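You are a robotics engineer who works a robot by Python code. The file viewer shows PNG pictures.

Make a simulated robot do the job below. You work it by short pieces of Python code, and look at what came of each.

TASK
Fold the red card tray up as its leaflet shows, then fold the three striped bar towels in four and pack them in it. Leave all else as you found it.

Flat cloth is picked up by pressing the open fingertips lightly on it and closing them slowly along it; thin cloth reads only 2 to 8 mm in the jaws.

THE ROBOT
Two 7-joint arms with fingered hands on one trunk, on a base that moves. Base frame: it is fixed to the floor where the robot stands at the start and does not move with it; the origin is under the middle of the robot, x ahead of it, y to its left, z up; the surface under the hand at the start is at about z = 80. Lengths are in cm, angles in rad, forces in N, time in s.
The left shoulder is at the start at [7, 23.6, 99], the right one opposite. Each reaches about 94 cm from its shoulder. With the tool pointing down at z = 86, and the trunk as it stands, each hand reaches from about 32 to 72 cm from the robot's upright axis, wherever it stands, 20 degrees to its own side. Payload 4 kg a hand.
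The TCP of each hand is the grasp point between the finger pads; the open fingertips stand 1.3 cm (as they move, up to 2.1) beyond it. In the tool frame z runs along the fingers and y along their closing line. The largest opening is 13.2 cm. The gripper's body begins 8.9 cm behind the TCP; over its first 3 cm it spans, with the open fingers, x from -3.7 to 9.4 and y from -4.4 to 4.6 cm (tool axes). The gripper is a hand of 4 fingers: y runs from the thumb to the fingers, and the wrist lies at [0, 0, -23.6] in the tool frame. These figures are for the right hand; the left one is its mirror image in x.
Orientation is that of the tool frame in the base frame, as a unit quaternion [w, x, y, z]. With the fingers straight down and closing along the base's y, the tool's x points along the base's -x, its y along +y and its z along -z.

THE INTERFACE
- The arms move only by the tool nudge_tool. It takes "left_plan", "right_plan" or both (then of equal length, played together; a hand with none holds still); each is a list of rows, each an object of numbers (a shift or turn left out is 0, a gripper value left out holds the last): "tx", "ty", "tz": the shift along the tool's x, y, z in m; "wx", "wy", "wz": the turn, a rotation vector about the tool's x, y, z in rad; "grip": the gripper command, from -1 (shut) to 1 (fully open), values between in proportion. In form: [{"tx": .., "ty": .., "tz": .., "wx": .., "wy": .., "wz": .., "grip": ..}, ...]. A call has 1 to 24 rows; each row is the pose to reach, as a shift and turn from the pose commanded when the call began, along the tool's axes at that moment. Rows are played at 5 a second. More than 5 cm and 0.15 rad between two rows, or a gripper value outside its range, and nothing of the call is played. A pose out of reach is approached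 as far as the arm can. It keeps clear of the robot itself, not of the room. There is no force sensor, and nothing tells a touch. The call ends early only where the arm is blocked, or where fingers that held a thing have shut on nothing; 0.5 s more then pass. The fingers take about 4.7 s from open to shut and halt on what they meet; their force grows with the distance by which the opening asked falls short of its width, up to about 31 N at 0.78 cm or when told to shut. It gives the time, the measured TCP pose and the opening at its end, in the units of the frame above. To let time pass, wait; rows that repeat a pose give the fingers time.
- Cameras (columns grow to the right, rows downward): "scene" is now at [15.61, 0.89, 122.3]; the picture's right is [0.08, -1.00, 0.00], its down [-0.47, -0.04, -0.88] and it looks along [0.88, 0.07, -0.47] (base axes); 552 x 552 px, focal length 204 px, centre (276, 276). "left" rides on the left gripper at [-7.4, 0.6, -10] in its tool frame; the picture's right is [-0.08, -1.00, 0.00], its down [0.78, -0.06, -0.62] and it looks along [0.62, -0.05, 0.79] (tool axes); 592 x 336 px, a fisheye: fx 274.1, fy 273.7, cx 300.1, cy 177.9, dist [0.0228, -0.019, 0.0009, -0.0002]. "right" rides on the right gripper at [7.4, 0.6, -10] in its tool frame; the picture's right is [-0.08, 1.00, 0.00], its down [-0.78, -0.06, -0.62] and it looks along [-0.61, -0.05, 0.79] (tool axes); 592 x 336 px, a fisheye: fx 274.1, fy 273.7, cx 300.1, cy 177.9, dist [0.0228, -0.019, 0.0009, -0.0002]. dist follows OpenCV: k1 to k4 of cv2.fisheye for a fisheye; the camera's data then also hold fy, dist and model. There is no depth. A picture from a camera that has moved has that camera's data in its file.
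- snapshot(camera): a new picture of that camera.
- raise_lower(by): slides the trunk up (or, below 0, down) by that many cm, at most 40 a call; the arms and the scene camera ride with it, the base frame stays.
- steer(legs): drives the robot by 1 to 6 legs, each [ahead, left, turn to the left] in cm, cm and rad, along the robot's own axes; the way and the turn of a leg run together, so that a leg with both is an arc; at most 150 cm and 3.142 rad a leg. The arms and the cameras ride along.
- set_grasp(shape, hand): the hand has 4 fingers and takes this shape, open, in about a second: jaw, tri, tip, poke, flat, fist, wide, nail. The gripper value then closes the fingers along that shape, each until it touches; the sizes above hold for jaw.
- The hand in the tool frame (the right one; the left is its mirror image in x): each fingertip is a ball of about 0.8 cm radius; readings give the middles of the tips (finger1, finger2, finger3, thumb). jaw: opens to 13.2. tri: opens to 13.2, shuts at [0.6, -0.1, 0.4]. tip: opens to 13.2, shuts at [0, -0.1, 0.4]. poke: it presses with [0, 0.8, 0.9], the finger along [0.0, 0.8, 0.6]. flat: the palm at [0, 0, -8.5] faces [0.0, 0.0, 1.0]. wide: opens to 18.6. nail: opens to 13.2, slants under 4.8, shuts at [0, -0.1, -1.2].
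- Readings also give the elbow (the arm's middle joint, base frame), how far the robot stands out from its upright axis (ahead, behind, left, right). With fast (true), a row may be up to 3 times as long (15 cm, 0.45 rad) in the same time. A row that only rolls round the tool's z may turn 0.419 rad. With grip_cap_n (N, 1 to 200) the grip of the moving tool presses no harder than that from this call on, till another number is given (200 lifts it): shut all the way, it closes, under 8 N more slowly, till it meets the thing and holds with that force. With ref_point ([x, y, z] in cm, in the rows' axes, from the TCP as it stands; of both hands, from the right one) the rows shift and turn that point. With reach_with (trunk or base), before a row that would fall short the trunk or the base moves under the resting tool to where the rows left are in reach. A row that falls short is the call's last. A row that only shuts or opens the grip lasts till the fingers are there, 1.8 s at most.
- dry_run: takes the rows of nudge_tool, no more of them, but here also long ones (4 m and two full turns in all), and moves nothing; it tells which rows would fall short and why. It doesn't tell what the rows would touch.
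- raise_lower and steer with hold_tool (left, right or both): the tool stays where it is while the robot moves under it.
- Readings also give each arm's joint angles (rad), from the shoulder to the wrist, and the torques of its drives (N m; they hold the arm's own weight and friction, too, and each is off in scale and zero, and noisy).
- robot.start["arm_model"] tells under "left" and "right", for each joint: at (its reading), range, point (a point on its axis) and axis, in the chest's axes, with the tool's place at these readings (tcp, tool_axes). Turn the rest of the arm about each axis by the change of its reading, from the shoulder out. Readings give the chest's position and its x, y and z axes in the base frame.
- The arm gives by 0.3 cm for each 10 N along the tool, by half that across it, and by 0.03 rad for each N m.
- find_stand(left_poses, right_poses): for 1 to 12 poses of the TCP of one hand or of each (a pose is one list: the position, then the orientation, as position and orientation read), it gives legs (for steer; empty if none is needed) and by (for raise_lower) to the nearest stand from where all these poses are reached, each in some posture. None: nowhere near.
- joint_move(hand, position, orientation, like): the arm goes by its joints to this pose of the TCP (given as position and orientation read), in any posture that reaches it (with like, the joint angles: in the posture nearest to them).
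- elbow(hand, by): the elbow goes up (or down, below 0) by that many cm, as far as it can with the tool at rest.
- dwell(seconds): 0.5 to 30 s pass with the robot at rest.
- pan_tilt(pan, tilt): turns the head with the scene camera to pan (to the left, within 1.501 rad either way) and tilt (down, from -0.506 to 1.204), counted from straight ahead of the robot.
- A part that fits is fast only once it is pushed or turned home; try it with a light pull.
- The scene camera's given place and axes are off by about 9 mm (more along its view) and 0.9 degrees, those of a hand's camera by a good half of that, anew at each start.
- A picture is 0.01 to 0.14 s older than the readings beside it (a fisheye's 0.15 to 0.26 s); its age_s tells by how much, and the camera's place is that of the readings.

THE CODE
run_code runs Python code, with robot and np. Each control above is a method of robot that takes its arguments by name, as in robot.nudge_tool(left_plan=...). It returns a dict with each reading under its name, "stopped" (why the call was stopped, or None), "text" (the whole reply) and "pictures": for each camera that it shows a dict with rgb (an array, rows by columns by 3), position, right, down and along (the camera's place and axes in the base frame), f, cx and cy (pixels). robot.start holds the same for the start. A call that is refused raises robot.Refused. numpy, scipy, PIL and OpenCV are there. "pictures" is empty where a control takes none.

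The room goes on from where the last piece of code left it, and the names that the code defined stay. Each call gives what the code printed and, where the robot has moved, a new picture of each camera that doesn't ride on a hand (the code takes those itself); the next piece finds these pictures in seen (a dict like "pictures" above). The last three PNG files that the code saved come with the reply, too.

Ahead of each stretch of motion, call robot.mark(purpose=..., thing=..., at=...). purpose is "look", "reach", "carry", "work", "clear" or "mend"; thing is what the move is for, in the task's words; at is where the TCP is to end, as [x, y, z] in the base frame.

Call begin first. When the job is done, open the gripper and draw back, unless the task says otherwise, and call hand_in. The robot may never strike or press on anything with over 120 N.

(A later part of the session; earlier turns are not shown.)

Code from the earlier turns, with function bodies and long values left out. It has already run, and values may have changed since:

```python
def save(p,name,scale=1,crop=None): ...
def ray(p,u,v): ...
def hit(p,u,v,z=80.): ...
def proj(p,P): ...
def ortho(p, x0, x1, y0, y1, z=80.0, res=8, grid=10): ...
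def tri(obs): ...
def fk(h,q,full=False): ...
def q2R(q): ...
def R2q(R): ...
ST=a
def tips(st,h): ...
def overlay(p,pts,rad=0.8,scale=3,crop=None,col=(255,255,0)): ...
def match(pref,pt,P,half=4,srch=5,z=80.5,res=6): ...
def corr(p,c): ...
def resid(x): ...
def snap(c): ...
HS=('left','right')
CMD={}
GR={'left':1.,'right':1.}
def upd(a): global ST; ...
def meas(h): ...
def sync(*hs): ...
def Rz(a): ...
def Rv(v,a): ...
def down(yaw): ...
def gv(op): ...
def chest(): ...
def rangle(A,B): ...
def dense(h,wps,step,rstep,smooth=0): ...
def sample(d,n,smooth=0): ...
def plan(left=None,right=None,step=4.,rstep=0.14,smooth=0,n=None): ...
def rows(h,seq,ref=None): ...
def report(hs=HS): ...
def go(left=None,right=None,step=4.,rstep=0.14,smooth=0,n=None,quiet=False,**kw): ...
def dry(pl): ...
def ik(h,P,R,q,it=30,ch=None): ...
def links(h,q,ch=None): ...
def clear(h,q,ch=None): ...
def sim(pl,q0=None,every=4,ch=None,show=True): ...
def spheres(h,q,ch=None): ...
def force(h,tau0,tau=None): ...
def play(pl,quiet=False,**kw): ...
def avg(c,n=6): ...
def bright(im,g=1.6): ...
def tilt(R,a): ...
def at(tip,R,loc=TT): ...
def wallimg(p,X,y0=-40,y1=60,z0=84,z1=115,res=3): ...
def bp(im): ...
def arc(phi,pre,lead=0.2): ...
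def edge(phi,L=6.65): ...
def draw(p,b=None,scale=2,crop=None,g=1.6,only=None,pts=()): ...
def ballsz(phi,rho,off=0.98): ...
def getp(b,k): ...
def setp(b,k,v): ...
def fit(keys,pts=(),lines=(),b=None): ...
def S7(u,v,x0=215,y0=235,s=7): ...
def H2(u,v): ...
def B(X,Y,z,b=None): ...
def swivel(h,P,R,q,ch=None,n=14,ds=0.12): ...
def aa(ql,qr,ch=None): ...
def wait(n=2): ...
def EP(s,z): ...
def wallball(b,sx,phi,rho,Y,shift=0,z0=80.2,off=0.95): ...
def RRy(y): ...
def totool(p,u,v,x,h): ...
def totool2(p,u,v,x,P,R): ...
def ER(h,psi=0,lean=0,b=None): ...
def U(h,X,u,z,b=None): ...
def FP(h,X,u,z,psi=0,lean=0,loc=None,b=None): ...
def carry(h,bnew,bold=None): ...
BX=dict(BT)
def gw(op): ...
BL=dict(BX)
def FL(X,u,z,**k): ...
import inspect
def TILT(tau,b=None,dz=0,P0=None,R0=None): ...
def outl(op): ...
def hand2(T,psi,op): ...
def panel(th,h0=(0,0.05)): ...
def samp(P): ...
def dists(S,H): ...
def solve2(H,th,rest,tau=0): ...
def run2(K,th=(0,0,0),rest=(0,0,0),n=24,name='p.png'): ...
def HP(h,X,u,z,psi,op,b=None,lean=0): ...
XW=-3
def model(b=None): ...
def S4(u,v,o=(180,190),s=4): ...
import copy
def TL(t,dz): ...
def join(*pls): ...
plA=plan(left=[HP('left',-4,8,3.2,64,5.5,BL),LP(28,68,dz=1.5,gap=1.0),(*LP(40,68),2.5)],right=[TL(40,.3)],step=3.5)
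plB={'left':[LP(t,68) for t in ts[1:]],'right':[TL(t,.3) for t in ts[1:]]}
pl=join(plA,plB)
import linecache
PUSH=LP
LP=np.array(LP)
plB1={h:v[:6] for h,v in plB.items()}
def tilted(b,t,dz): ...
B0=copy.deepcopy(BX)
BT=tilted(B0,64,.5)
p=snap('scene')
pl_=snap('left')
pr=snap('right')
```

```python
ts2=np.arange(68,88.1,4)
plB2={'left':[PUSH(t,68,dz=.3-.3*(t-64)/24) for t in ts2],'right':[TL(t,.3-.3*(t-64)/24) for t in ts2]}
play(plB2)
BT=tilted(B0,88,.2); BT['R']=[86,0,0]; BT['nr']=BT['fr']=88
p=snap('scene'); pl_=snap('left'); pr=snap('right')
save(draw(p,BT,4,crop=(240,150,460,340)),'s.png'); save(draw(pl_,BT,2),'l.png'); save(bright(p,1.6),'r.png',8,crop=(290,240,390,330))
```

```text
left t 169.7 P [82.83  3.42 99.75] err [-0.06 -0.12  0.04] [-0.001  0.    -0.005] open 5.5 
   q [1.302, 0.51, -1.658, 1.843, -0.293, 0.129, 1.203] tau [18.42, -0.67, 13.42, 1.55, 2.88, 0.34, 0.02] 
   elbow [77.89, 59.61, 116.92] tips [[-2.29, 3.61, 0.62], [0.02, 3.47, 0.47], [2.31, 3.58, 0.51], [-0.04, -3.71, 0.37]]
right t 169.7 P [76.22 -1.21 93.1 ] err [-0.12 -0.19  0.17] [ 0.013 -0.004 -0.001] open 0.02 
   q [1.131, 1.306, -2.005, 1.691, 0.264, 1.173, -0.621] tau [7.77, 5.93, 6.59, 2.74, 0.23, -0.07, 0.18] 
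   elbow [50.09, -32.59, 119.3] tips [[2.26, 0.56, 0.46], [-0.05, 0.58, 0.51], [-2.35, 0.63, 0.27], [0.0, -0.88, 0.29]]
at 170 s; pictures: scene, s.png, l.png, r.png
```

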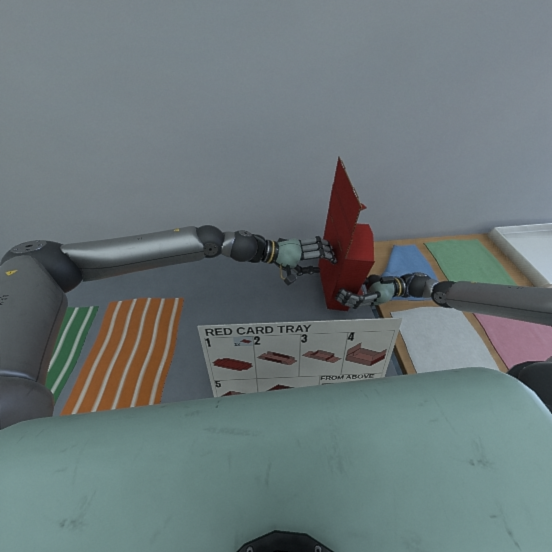

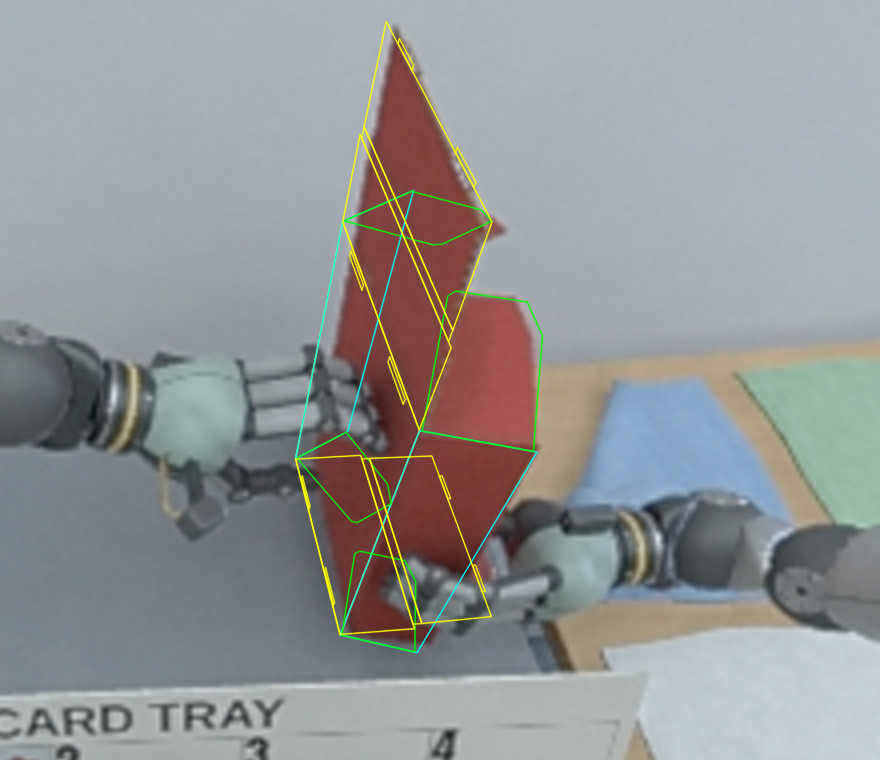

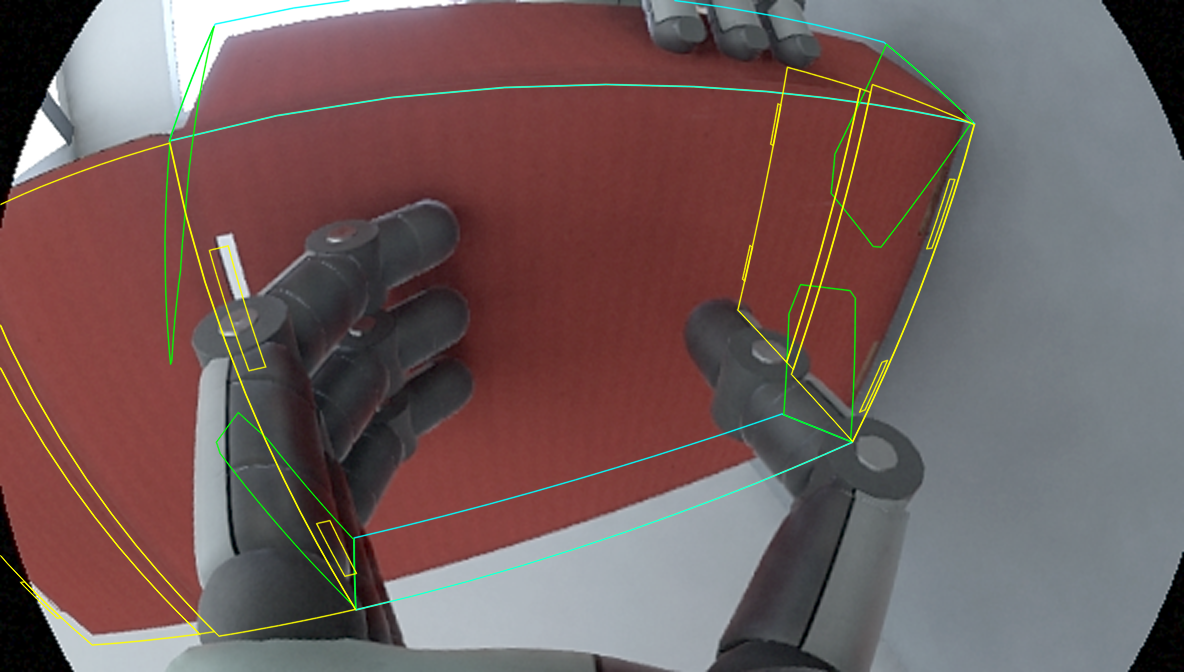

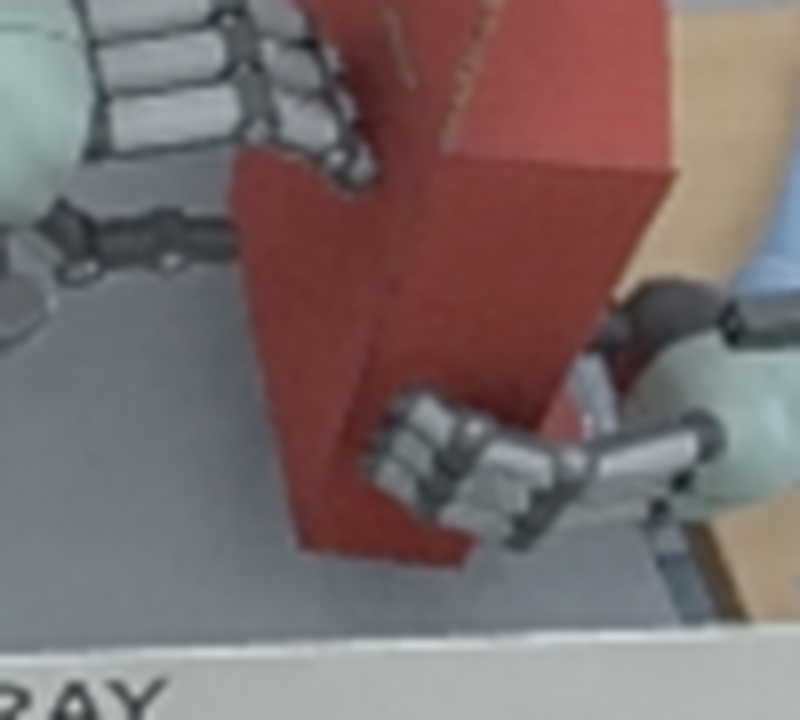

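```python
ts3=np.arange(83,59,-5.5)
plC={'left':[PUSH(t,68,dz=.3*(88-t)/24,gap=.1) for t in ts3],'right':[TL(t,.3*(88-t)/24) for t in ts3]}
c0,g0=dict(CMD),dict(GR)
for h in HS: CMD[h]=plC[h][-1][:2]
plD=plan(left=[HP('left',-3.5,-2,8,66,5.5,BL),HP('left',XW,11,2.4,62,5.5,BL)],right=[TL(t,.3) for t in (55,50,45,40,35,30,25)],step=3.6,smooth=1)
CMD.update(c0)
pl=join(plC,plD); q=sim(pl,show=False)
robot.mark(purpose='work',thing='left end wall of the red card tray',at=pl['left'][-1][0].tolist())
play(pl)
BT=tilted(B0,25,.3); BT['R']=[42,0,0]; BT['nr']=BT['fr']=70
p=snap('scene'); pl_=snap('left'); pr=snap('right')
save(draw(p,BT,4,crop=(180,190,400,340)),'s.png'); save(draw(pl_,BT,2),'l.png'); save(draw(pr,BT,2),'r.png')
```

```text
rows 13 min leaflet/wall/table {'left': [8.2, 20.0, 6.8], 'right': [8.3, 27.5, 4.5]} arm-arm 21.6 ikerr 0.000
left t 173.6 P [86.99 37.92 85.92] err [-0.07  0.06 -0.  ] [-0.001 -0.002  0.002] open 5.5 
   q [1.264, 1.091, -1.878, 1.662, -0.367, 0.721, 0.716] tau [14.38, 2.77, 9.52, 0.2, 1.37, 0.84, -0.02] 
   elbow [65.98, 75.81, 118.79] tips [[-2.29, 3.61, 0.62], [0.02, 3.47, 0.47], [2.31, 3.58, 0.51], [-0.04, -3.71, 0.37]]
right t 173.6 P [77.27 11.29 87.75] err [-0.12  0.01 -0.07] [-0.003 -0.007 -0.001] open 0.01 
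   q [1.712, 0.867, -2.086, 2.197, -0.766, -0.031, -0.332] tau [16.4, 0.71, 10.14, 1.82, 0.89, 0.17, 0.04] 
   elbow [65.0, -25.7, 127.31] tips [[2.24, 0.54, 0.5], [-0.05, 0.58, 0.51], [-2.25, 0.59, 0.35], [0.0, -0.88, 0.29]]
at 174 s; pictures: scene, s.png, l.png, r.png
```

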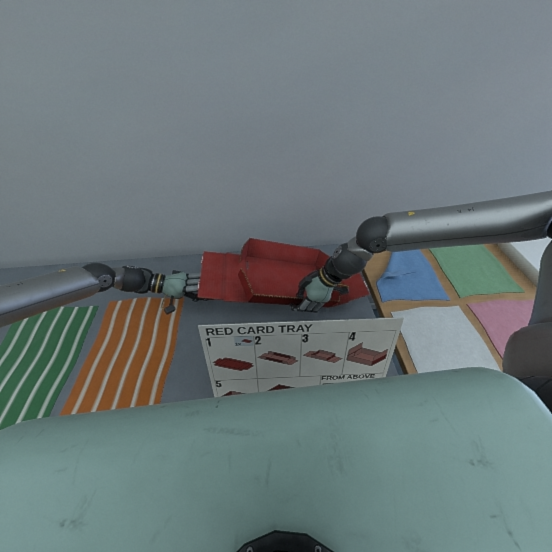

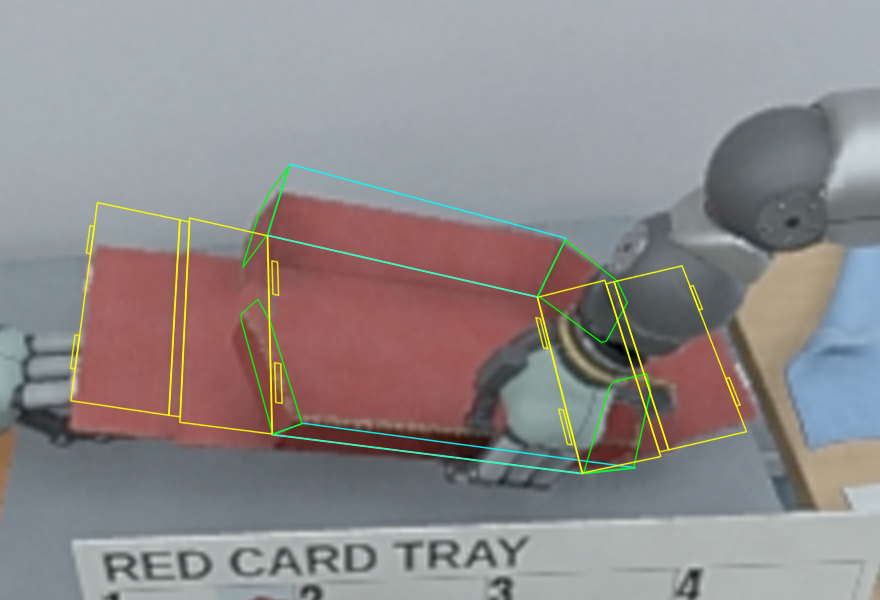

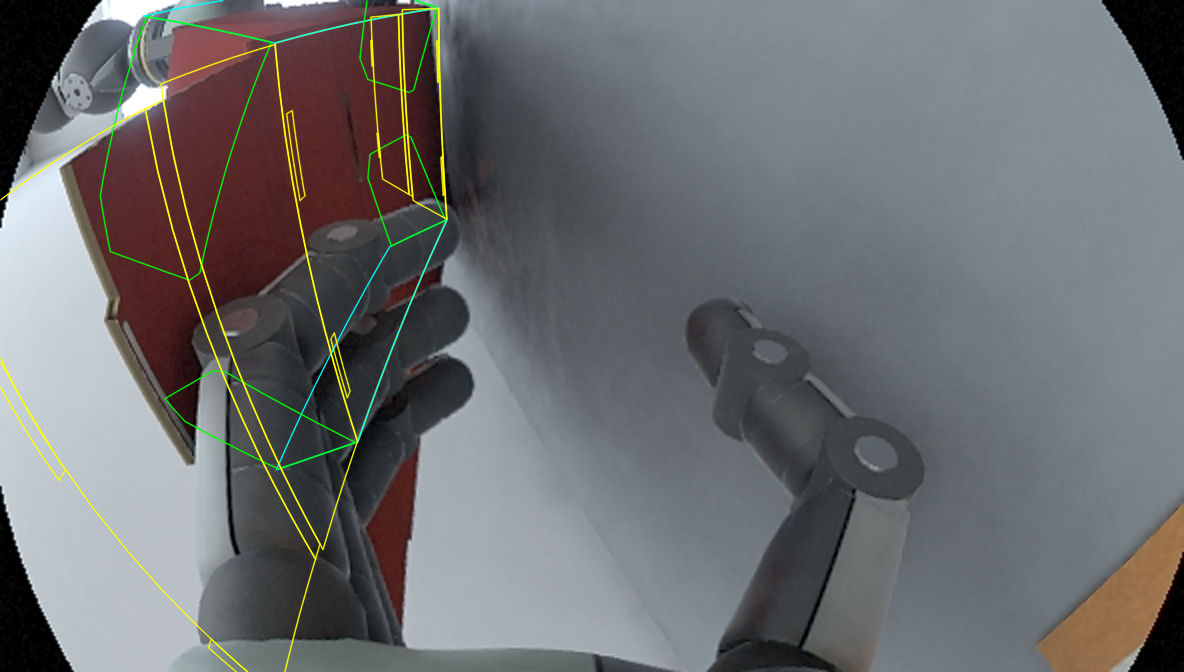

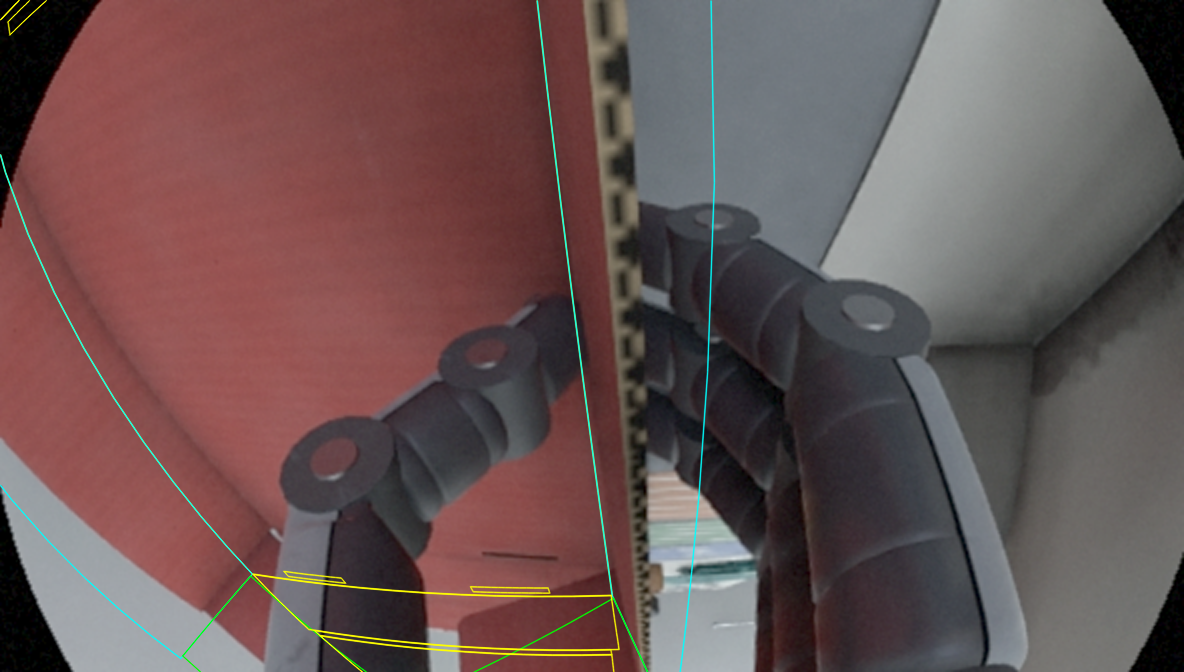

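```python
go(left=[HP('left',XW,10.5,2.3,62,5.5,BL),HP('left',XW,9.5,2.3,64,5.5,BL)],right=[TL(t,-.15+.45*t/25) for t in (20,15,10,5,0)],rstep=0.075)
BT=copy.deepcopy(B0); BT.update(rx=0,ry=0,z=80.15,R=[42,0,0],L=[47,20,16],near=75)
p=snap('scene'); pl_=snap('left'); pr=snap('right')
save(draw(p,BT,6,crop=(210,230,380,330)),'s.png'); save(draw(pl_,BT,2),'l.png'); save(draw(pr,BT,2),'r.png')
```

```text
left t 175.3 P [86.92 36.59 85.87] err [-0.01  0.11  0.  ] [-0.006 -0.001  0.003] open 5.5 
   q [1.225, 1.07, -1.855, 1.655, -0.325, 0.73, 0.733] tau [14.14, 1.98, 10.19, 1.52, 1.36, 1.03, -0.03] 
   elbow [66.31, 75.4, 118.0] tips [[-2.4, 3.49, 0.47], [0.02, 3.47, 0.47], [2.31, 3.58, 0.51], [-0.04, -3.71, 0.37]]
right t 175.3 P [77.53 13.48 82.36] err [-0.04  0.09  0.16] [ 0.004 -0.004 -0.001] open 0.02 
   q [1.676, 0.361, -2.098, 2.014, -1.08, -0.119, 0.033] tau [16.15, 0.39, 8.28, 1.14, 0.41, 0.04, 0.06] 
   elbow [75.11, -11.4, 127.31] tips [[2.33, 0.66, 0.57], [-0.05, 0.58, 0.51], [-2.29, 0.7, 0.4], [0.0, -0.88, 0.29]]
at 175 s; pictures: scene, s.png, l.png, r.png
```

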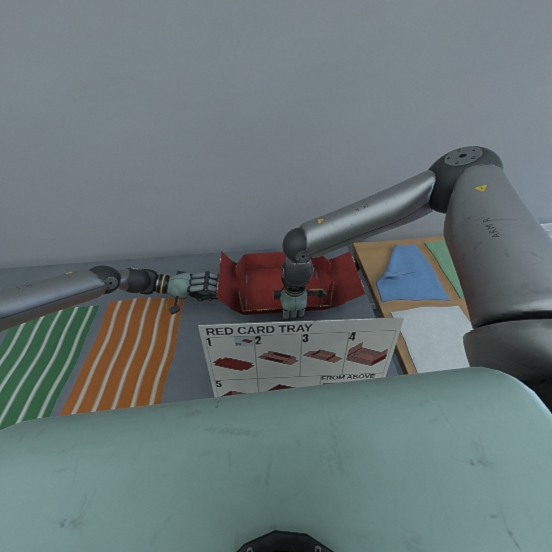

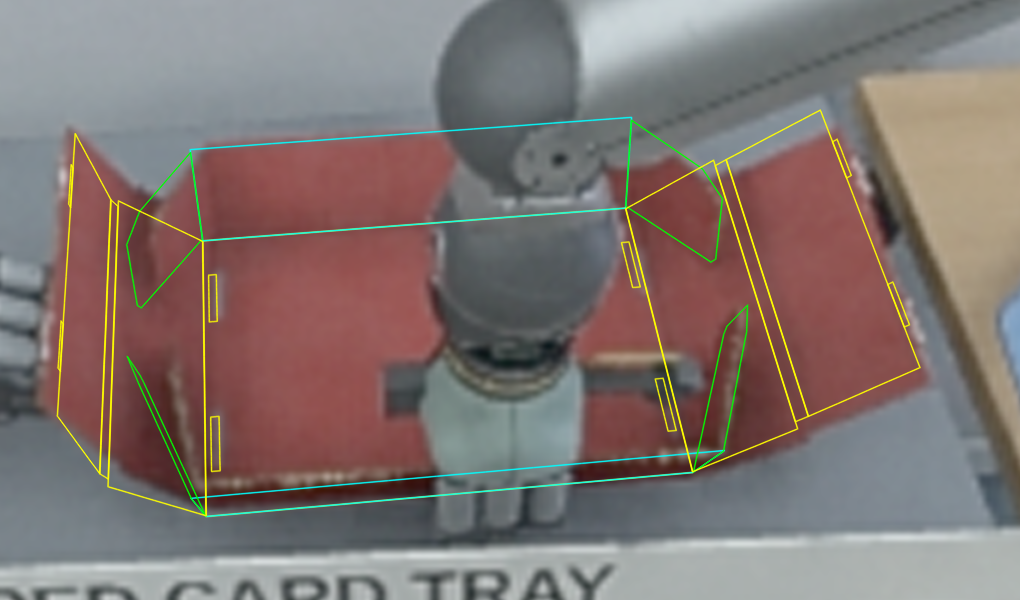

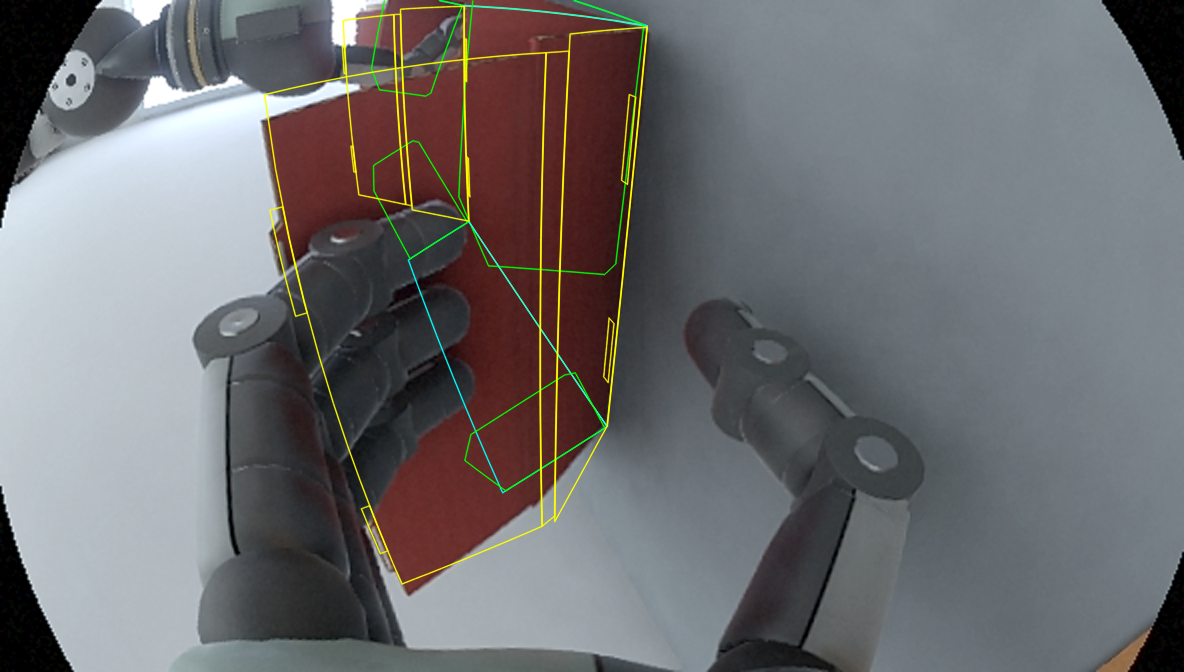

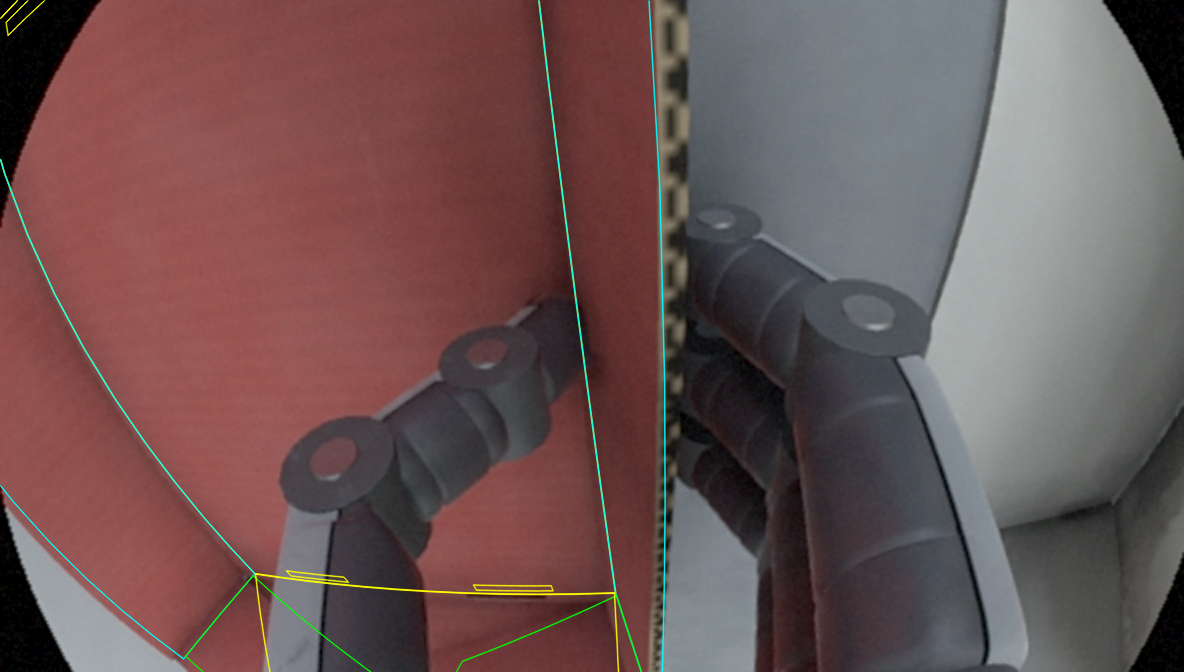

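```python
KS=[(7,2.9,68,5.5),(4.9,3.6,68,5.5),(2.6,4.5,62,5.3),(0.95,4.8,50,5)]
robot.mark(purpose='work',thing='left end wall of the red card tray',at=HP('left',XW,*KS[-1],BL)[0].tolist())
go(left=[HP('left',XW,*k,BL) for k in KS],step=1.6,rstep=0.09)
BT.update(R=[36,0,0],L=[90,35,31],near=80,far=72,nl=90,fl=90,x=87.8,y=14.0)
p=snap('scene'); pl_=snap('left'); pr=snap('right')
save(draw(p,BT,6,crop=(210,230,380,330),only=['L','base']),'s.png'); save(draw(pl_,BT,2,only=['L']),'l.png'); save(draw(pr,BT,2,only=['L']),'r.png')
```

```text
left t 177.3 P [86.05 27.54 87.87] err [-0.04  0.2   0.11] [-0.004 -0.004 -0.001] open 4.88 
   q [1.37, 0.92, -1.841, 1.857, -0.503, 0.321, 0.923] tau [15.33, 0.08, 10.94, 1.14, 1.62, 0.56, 0.0] 
   elbow [70.99, 71.79, 120.0] tips [[-2.24, 3.27, 0.55], [0.02, 3.34, 0.51], [2.28, 3.15, 0.43], [-0.04, -3.45, 0.36]]
at 177 s; pictures: scene, s.png, l.png, r.png
```

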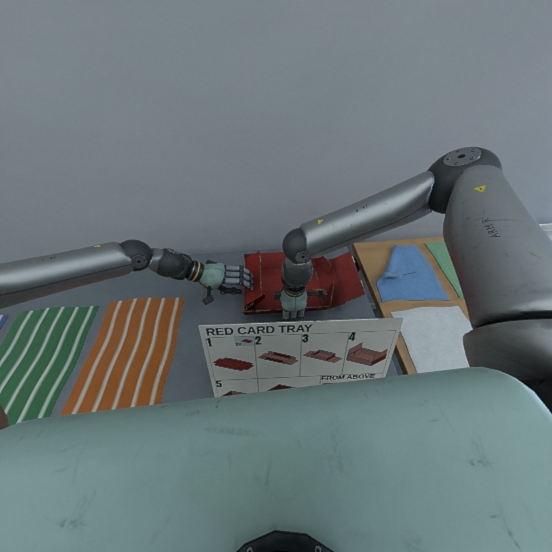

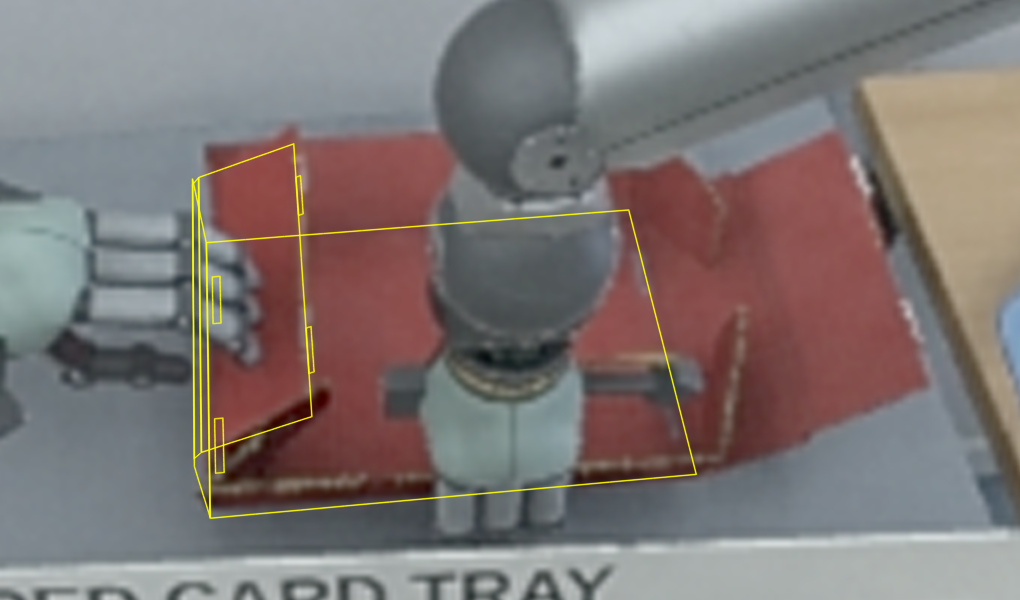

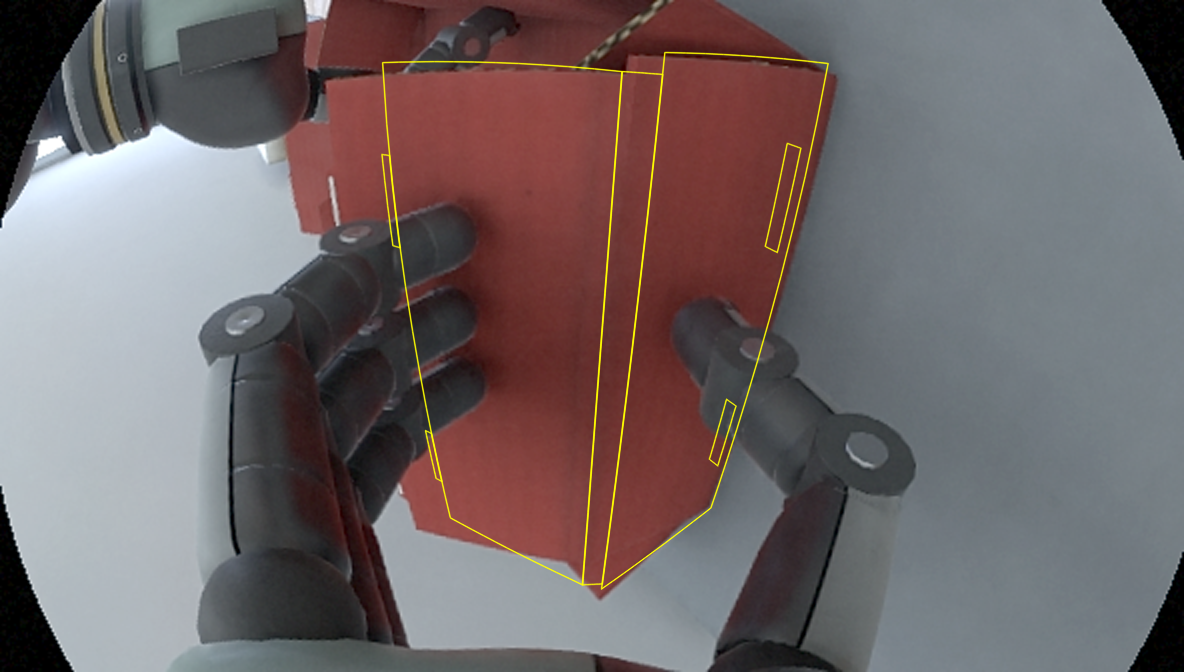

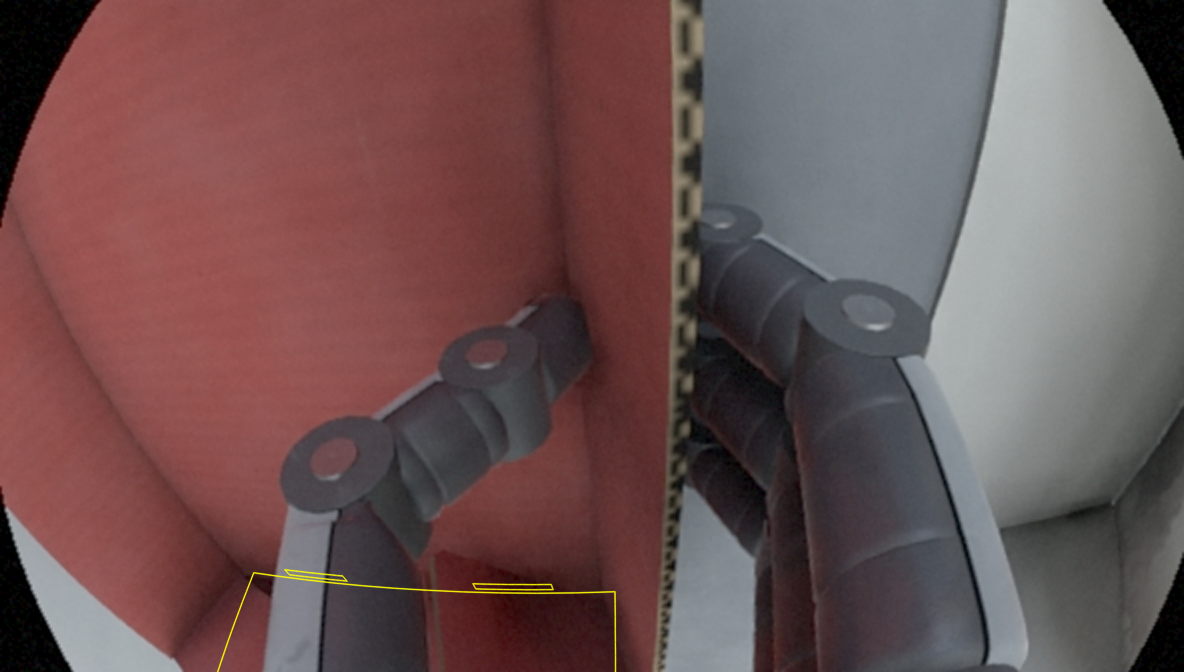

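```python
def avg(c,n=6):
    p=snap(c); p['rgb']=np.mean([p['rgb'].astype(float)]+[snap(c)['rgb'].astype(float) for _ in range(n-1)],0).round().astype(np.uint8); return p
p=avg('scene'); pl_=avg('left'); pr=avg('right')
save(bright(p,2.0),'s.png',12,crop=(230,240,290,325)); save(bright(pl_,1.6),'l.png',4,crop=(140,0,440,310)); save(bright(pr,2.0),'r.png',4,crop=(70,240,370,336))
```

```text
at 177 s; pictures: s.png, l.png, r.png
```

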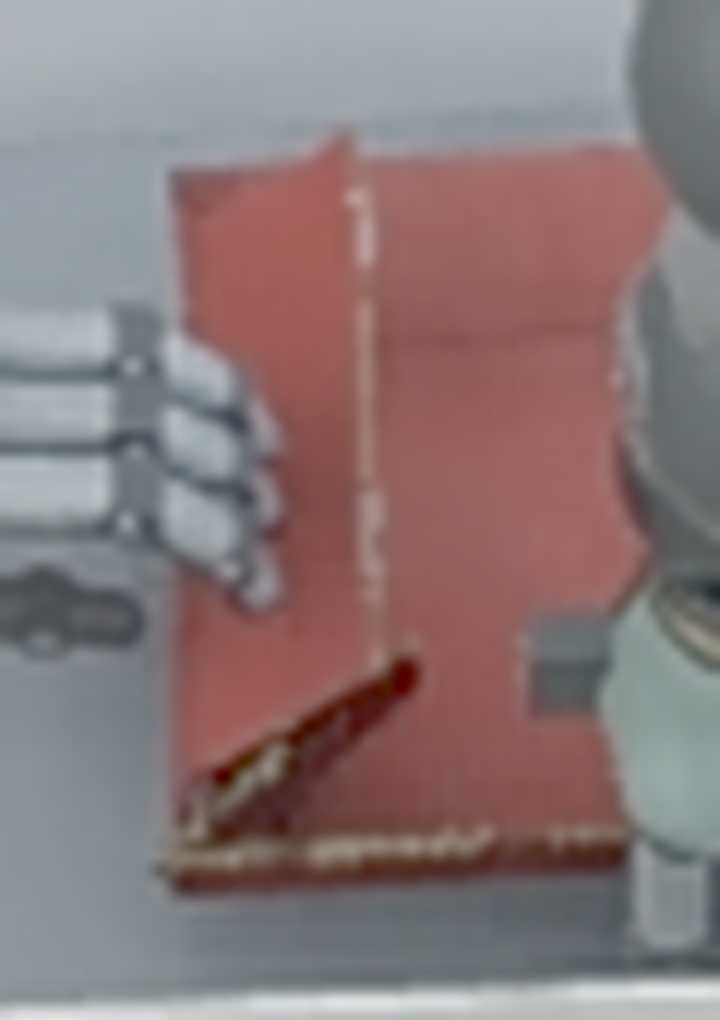

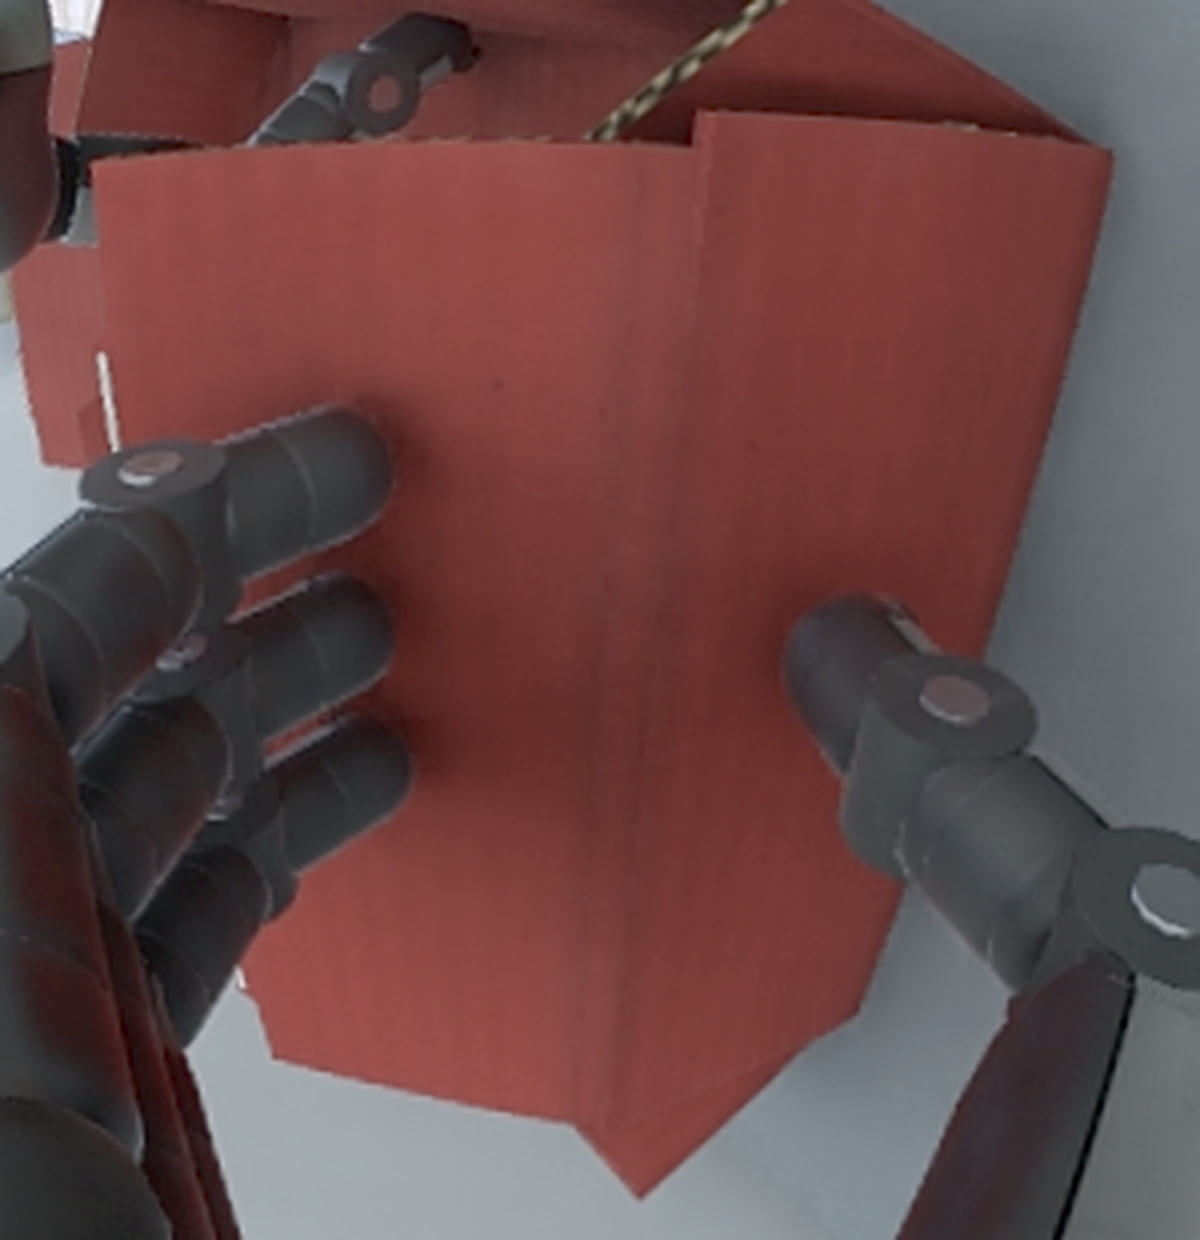

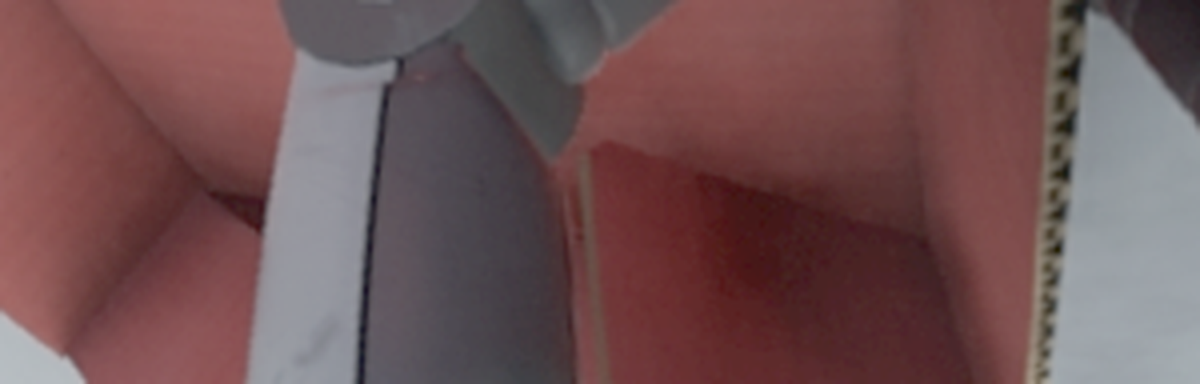

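```python
def L4(u,v): return S4(u,v,(140,0),4)
def inv(P,b): return Rz(-b['th'])@(np.array(P)-[b['x'],b['y'],0])
for z in (79.8,80.0,80.2):
    a=hit(pl_,*L4(1112,152),z); b_=hit(pl_,*L4(860,1015),z); print(z,inv(a,BL).round(2),inv(b_,BL).round(2),np.linalg.norm(a-b_).round(2))
print([inv(t,BL).round(2) for t in tips(ST,'left')])
def hitX(p,u,v,X,b):
    o=inv(p['position'],b); d=Rz(-b['th'])@ray(p,u,v); return o+d*(X-o[0])/d[0]
for nm,uv,X in (('hinge near',(1112,152),-9.75),('outer top near',(697,112),-9.75),('free near',(93,163),-9.15),('free far',(273,1058),9.15),('inner top far',(578,1127),9.3),('hinge far',(860,1015),9.75)):
    print(nm,hitX(pl_,*L4(*uv),X,BL).round(2))
def S12(u,v): return S4(u,v,(230,240),12)
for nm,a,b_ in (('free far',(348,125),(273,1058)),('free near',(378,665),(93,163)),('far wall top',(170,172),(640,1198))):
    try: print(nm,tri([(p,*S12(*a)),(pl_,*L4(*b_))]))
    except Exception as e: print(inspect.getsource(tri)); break
```

```text
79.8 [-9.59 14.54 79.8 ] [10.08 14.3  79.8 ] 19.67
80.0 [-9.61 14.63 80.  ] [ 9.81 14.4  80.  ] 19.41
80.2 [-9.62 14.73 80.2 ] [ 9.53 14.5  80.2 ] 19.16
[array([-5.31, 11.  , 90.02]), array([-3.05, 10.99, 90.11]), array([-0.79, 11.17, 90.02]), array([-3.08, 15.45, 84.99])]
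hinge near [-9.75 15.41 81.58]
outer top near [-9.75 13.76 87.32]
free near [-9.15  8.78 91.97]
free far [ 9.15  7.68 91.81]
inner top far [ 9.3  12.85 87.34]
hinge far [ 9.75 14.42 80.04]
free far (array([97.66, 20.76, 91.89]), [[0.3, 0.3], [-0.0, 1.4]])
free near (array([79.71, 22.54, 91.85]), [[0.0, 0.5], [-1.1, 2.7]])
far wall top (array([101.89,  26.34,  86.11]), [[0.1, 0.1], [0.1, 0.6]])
at 177 s; pictures: none, as the robot has not moved
```

```python
def HQ(h,X,T,F,b=None):
    d=np.array(F,float)-T; psi=np.degrees(np.arctan2(d[1],-d[0]))+1.0; op=max(np.linalg.norm(d)-1.75,0)
    return HP(h,X,T[0],T[1],psi,op,b)
go(left=[HQ('left',XW,(1.15,4.7),(-2.7,9.6),BL),HQ('left',XW,(1.15,4.5),(-3.05,9.05),BL)],step=.6,rstep=0.06)
p=avg('scene',3); pl_=avg('left',2); pr=avg('right',2)
print([inv(t,BL).round(2) for t in tips(ST,'left')])
save(bright(p,2.0),'s.png',10,crop=(230,240,290,325)); save(bright(pl_,1.6),'l.png',3,crop=(140,0,440,310)); save(bright(pr,2.0),'r.png',4,crop=(70,240,370,336))
```

```text
left t 178.4 P [86.1  27.78 87.46] err [-0.01  0.15  0.26] [-0.009 -0.003  0.001] open 4.48 
   q [1.374, 0.916, -1.843, 1.857, -0.52, 0.304, 0.923] tau [14.65, -0.02, 8.78, 0.66, 0.89, 0.08, -0.06] 
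   elbow [71.12, 71.71, 120.1] tips [[-2.25, 3.13, 0.49], [0.0, 2.95, 0.47], [2.28, 2.93, 0.43], [0.0, -3.08, 0.33]]
[array([-5.28, 11.33, 89.48]), array([-3.03, 11.46, 89.37]), array([-0.75, 11.51, 89.39]), array([-3.02, 15.54, 84.92])]
at 178 s; pictures: scene, s.png, l.png, r.png
```

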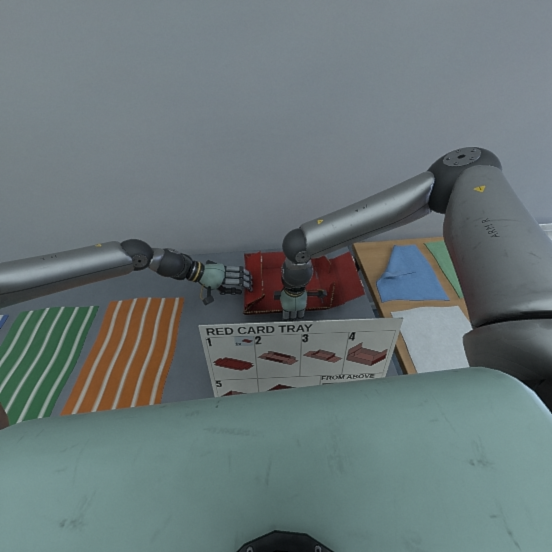

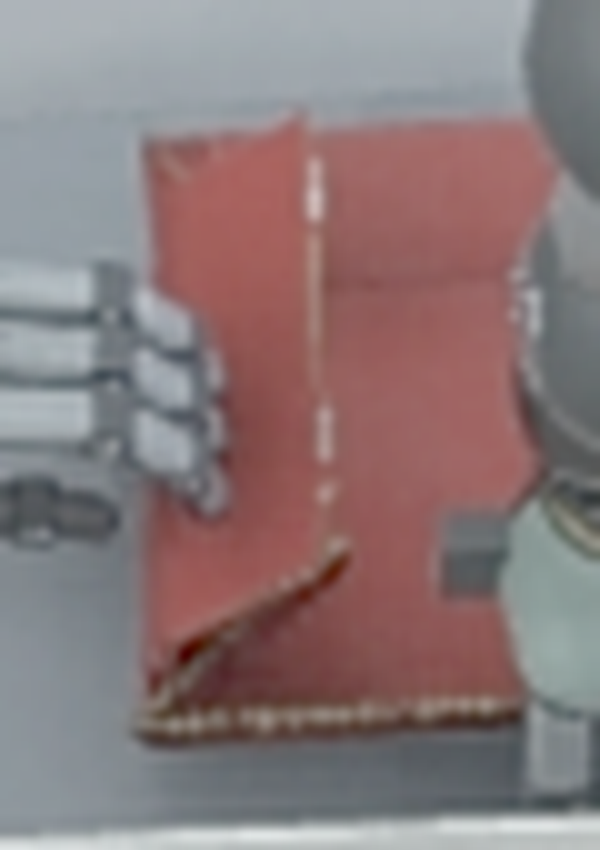

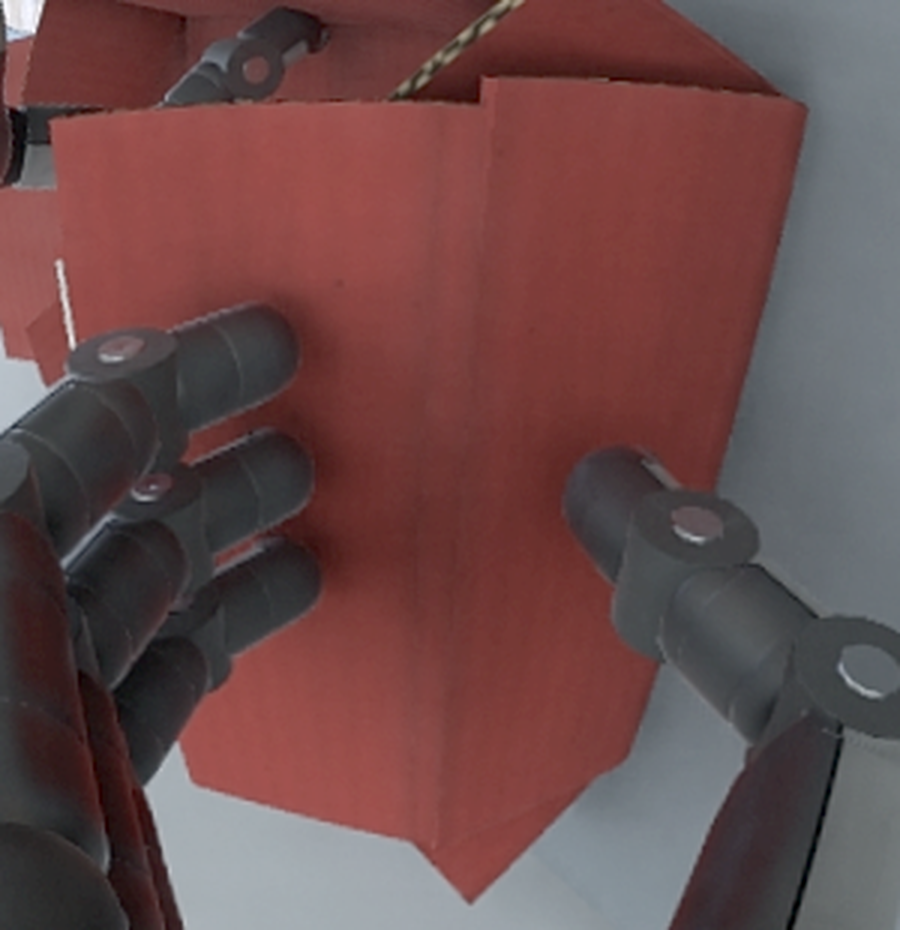

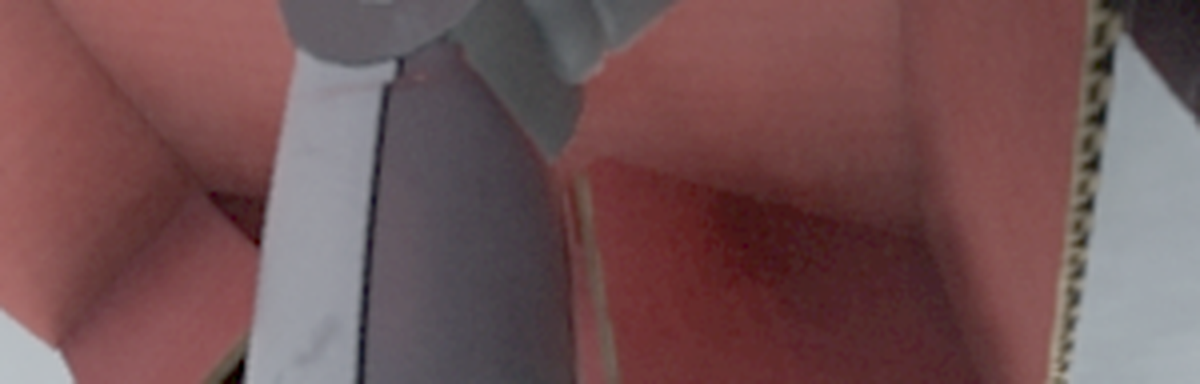

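```python
def L3(u,v): return S4(u,v,(140,0),3)
def S10(u,v): return S4(u,v,(230,240),10)
for nm,uv,X in (('hinge near',(806,105),-9.6),('outer top near',(482,77),-9.6),('strip near',(480,103),-9.15),('free near',(51,120),-9.0),('free far',(192,782),9.3),('inner top far',(412,843),9.45),('hinge far',(627,760),9.9)):
    print(nm,hitX(pl_,*L3(*uv),X,BL).round(2))
print(inv(hit(pl_,*L3(806,105),79.85),BL),inv(hit(pl_,*L3(627,760),79.85),BL))
for nm,a,b_ in (('free far',(300,112),(192,782)),('free near',(335,545),(51,120)),('far wall top',(143,138),(471,903))):
    r=tri([(p,*S10(*a)),(pl_,*L3(*b_))]); print(nm,inv(r[0],BL).round(2),r[1])
print(inv(pl_['position'],BL))
BF=copy.deepcopy(BL); BF.update(x=88.0,y=13.9,z=80.0,near=72,far=66,nl=135,fl=115,L=[97,25,25],R=[36,0,0])
pts=[(pl_,'L0',2,*L3(482,77)),(pl_,'L2',2,*L3(51,120)),(pl_,'L2',1,*L3(192,782)),(pl_,'L2',0,*L3(412,843)),(pl_,'far',1,*L3(471,903)),(p,'L2',1,*S10(300,112)),(p,'L2',2,*S10(335,545)),(pl_,'base',3,*L3(798,105)),(pl_,'base',0,*L3(622,758))]
BF=fit(['x','y','z','th','far','L0','L1','L2'],pts,b=BF)
save(draw(pl_,BF,2),'l.png'); save(draw(p,BF,8,crop=(230,240,380,325)),'s.png'); save(draw(pr,BF,4,crop=(70,220,370,336)),'r.png')
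```

```text
hinge near [-9.6  14.37 79.49]
outer top near [-9.6  12.27 86.07]
strip near [-9.15 12.11 85.92]
free near [-9.    7.18 91.33]
free far [ 9.3   7.18 91.36]
inner top far [ 9.45 12.65 87.3 ]
hinge far [ 9.9  14.42 79.98]
[-9.63309431 14.55419048 79.85      ] [10.08619614 14.35267267 79.85      ]
free far [ 9.06  7.5  91.49] [[0.3, 0.3], [-0.0, 1.5]]
free near [-8.72  7.34 91.53] [[0.1, 1.1], [-2.5, 6.2]]
far wall top [13.39 13.81 85.81] [[0.0, 0.0], [0.0, 0.0]]
[-11.00469506  22.02972169  94.90022339]
{'x': 87.864, 'y': 13.906, 'z': 79.99, 'th': -0.102, 'far': 70.971, 'L0': 103.592, 'L1': -5.717, 'L2': 44.34} res [-0.2  1.4  0.2 -0.5  0.5  1.2 -1.5 -0.3  0.1 -0.   0.6  0.1 -0.6  2.4  0.1 -0.9  0.3 -0. ]
at 178 s; pictures: l.png, s.png, r.png
```

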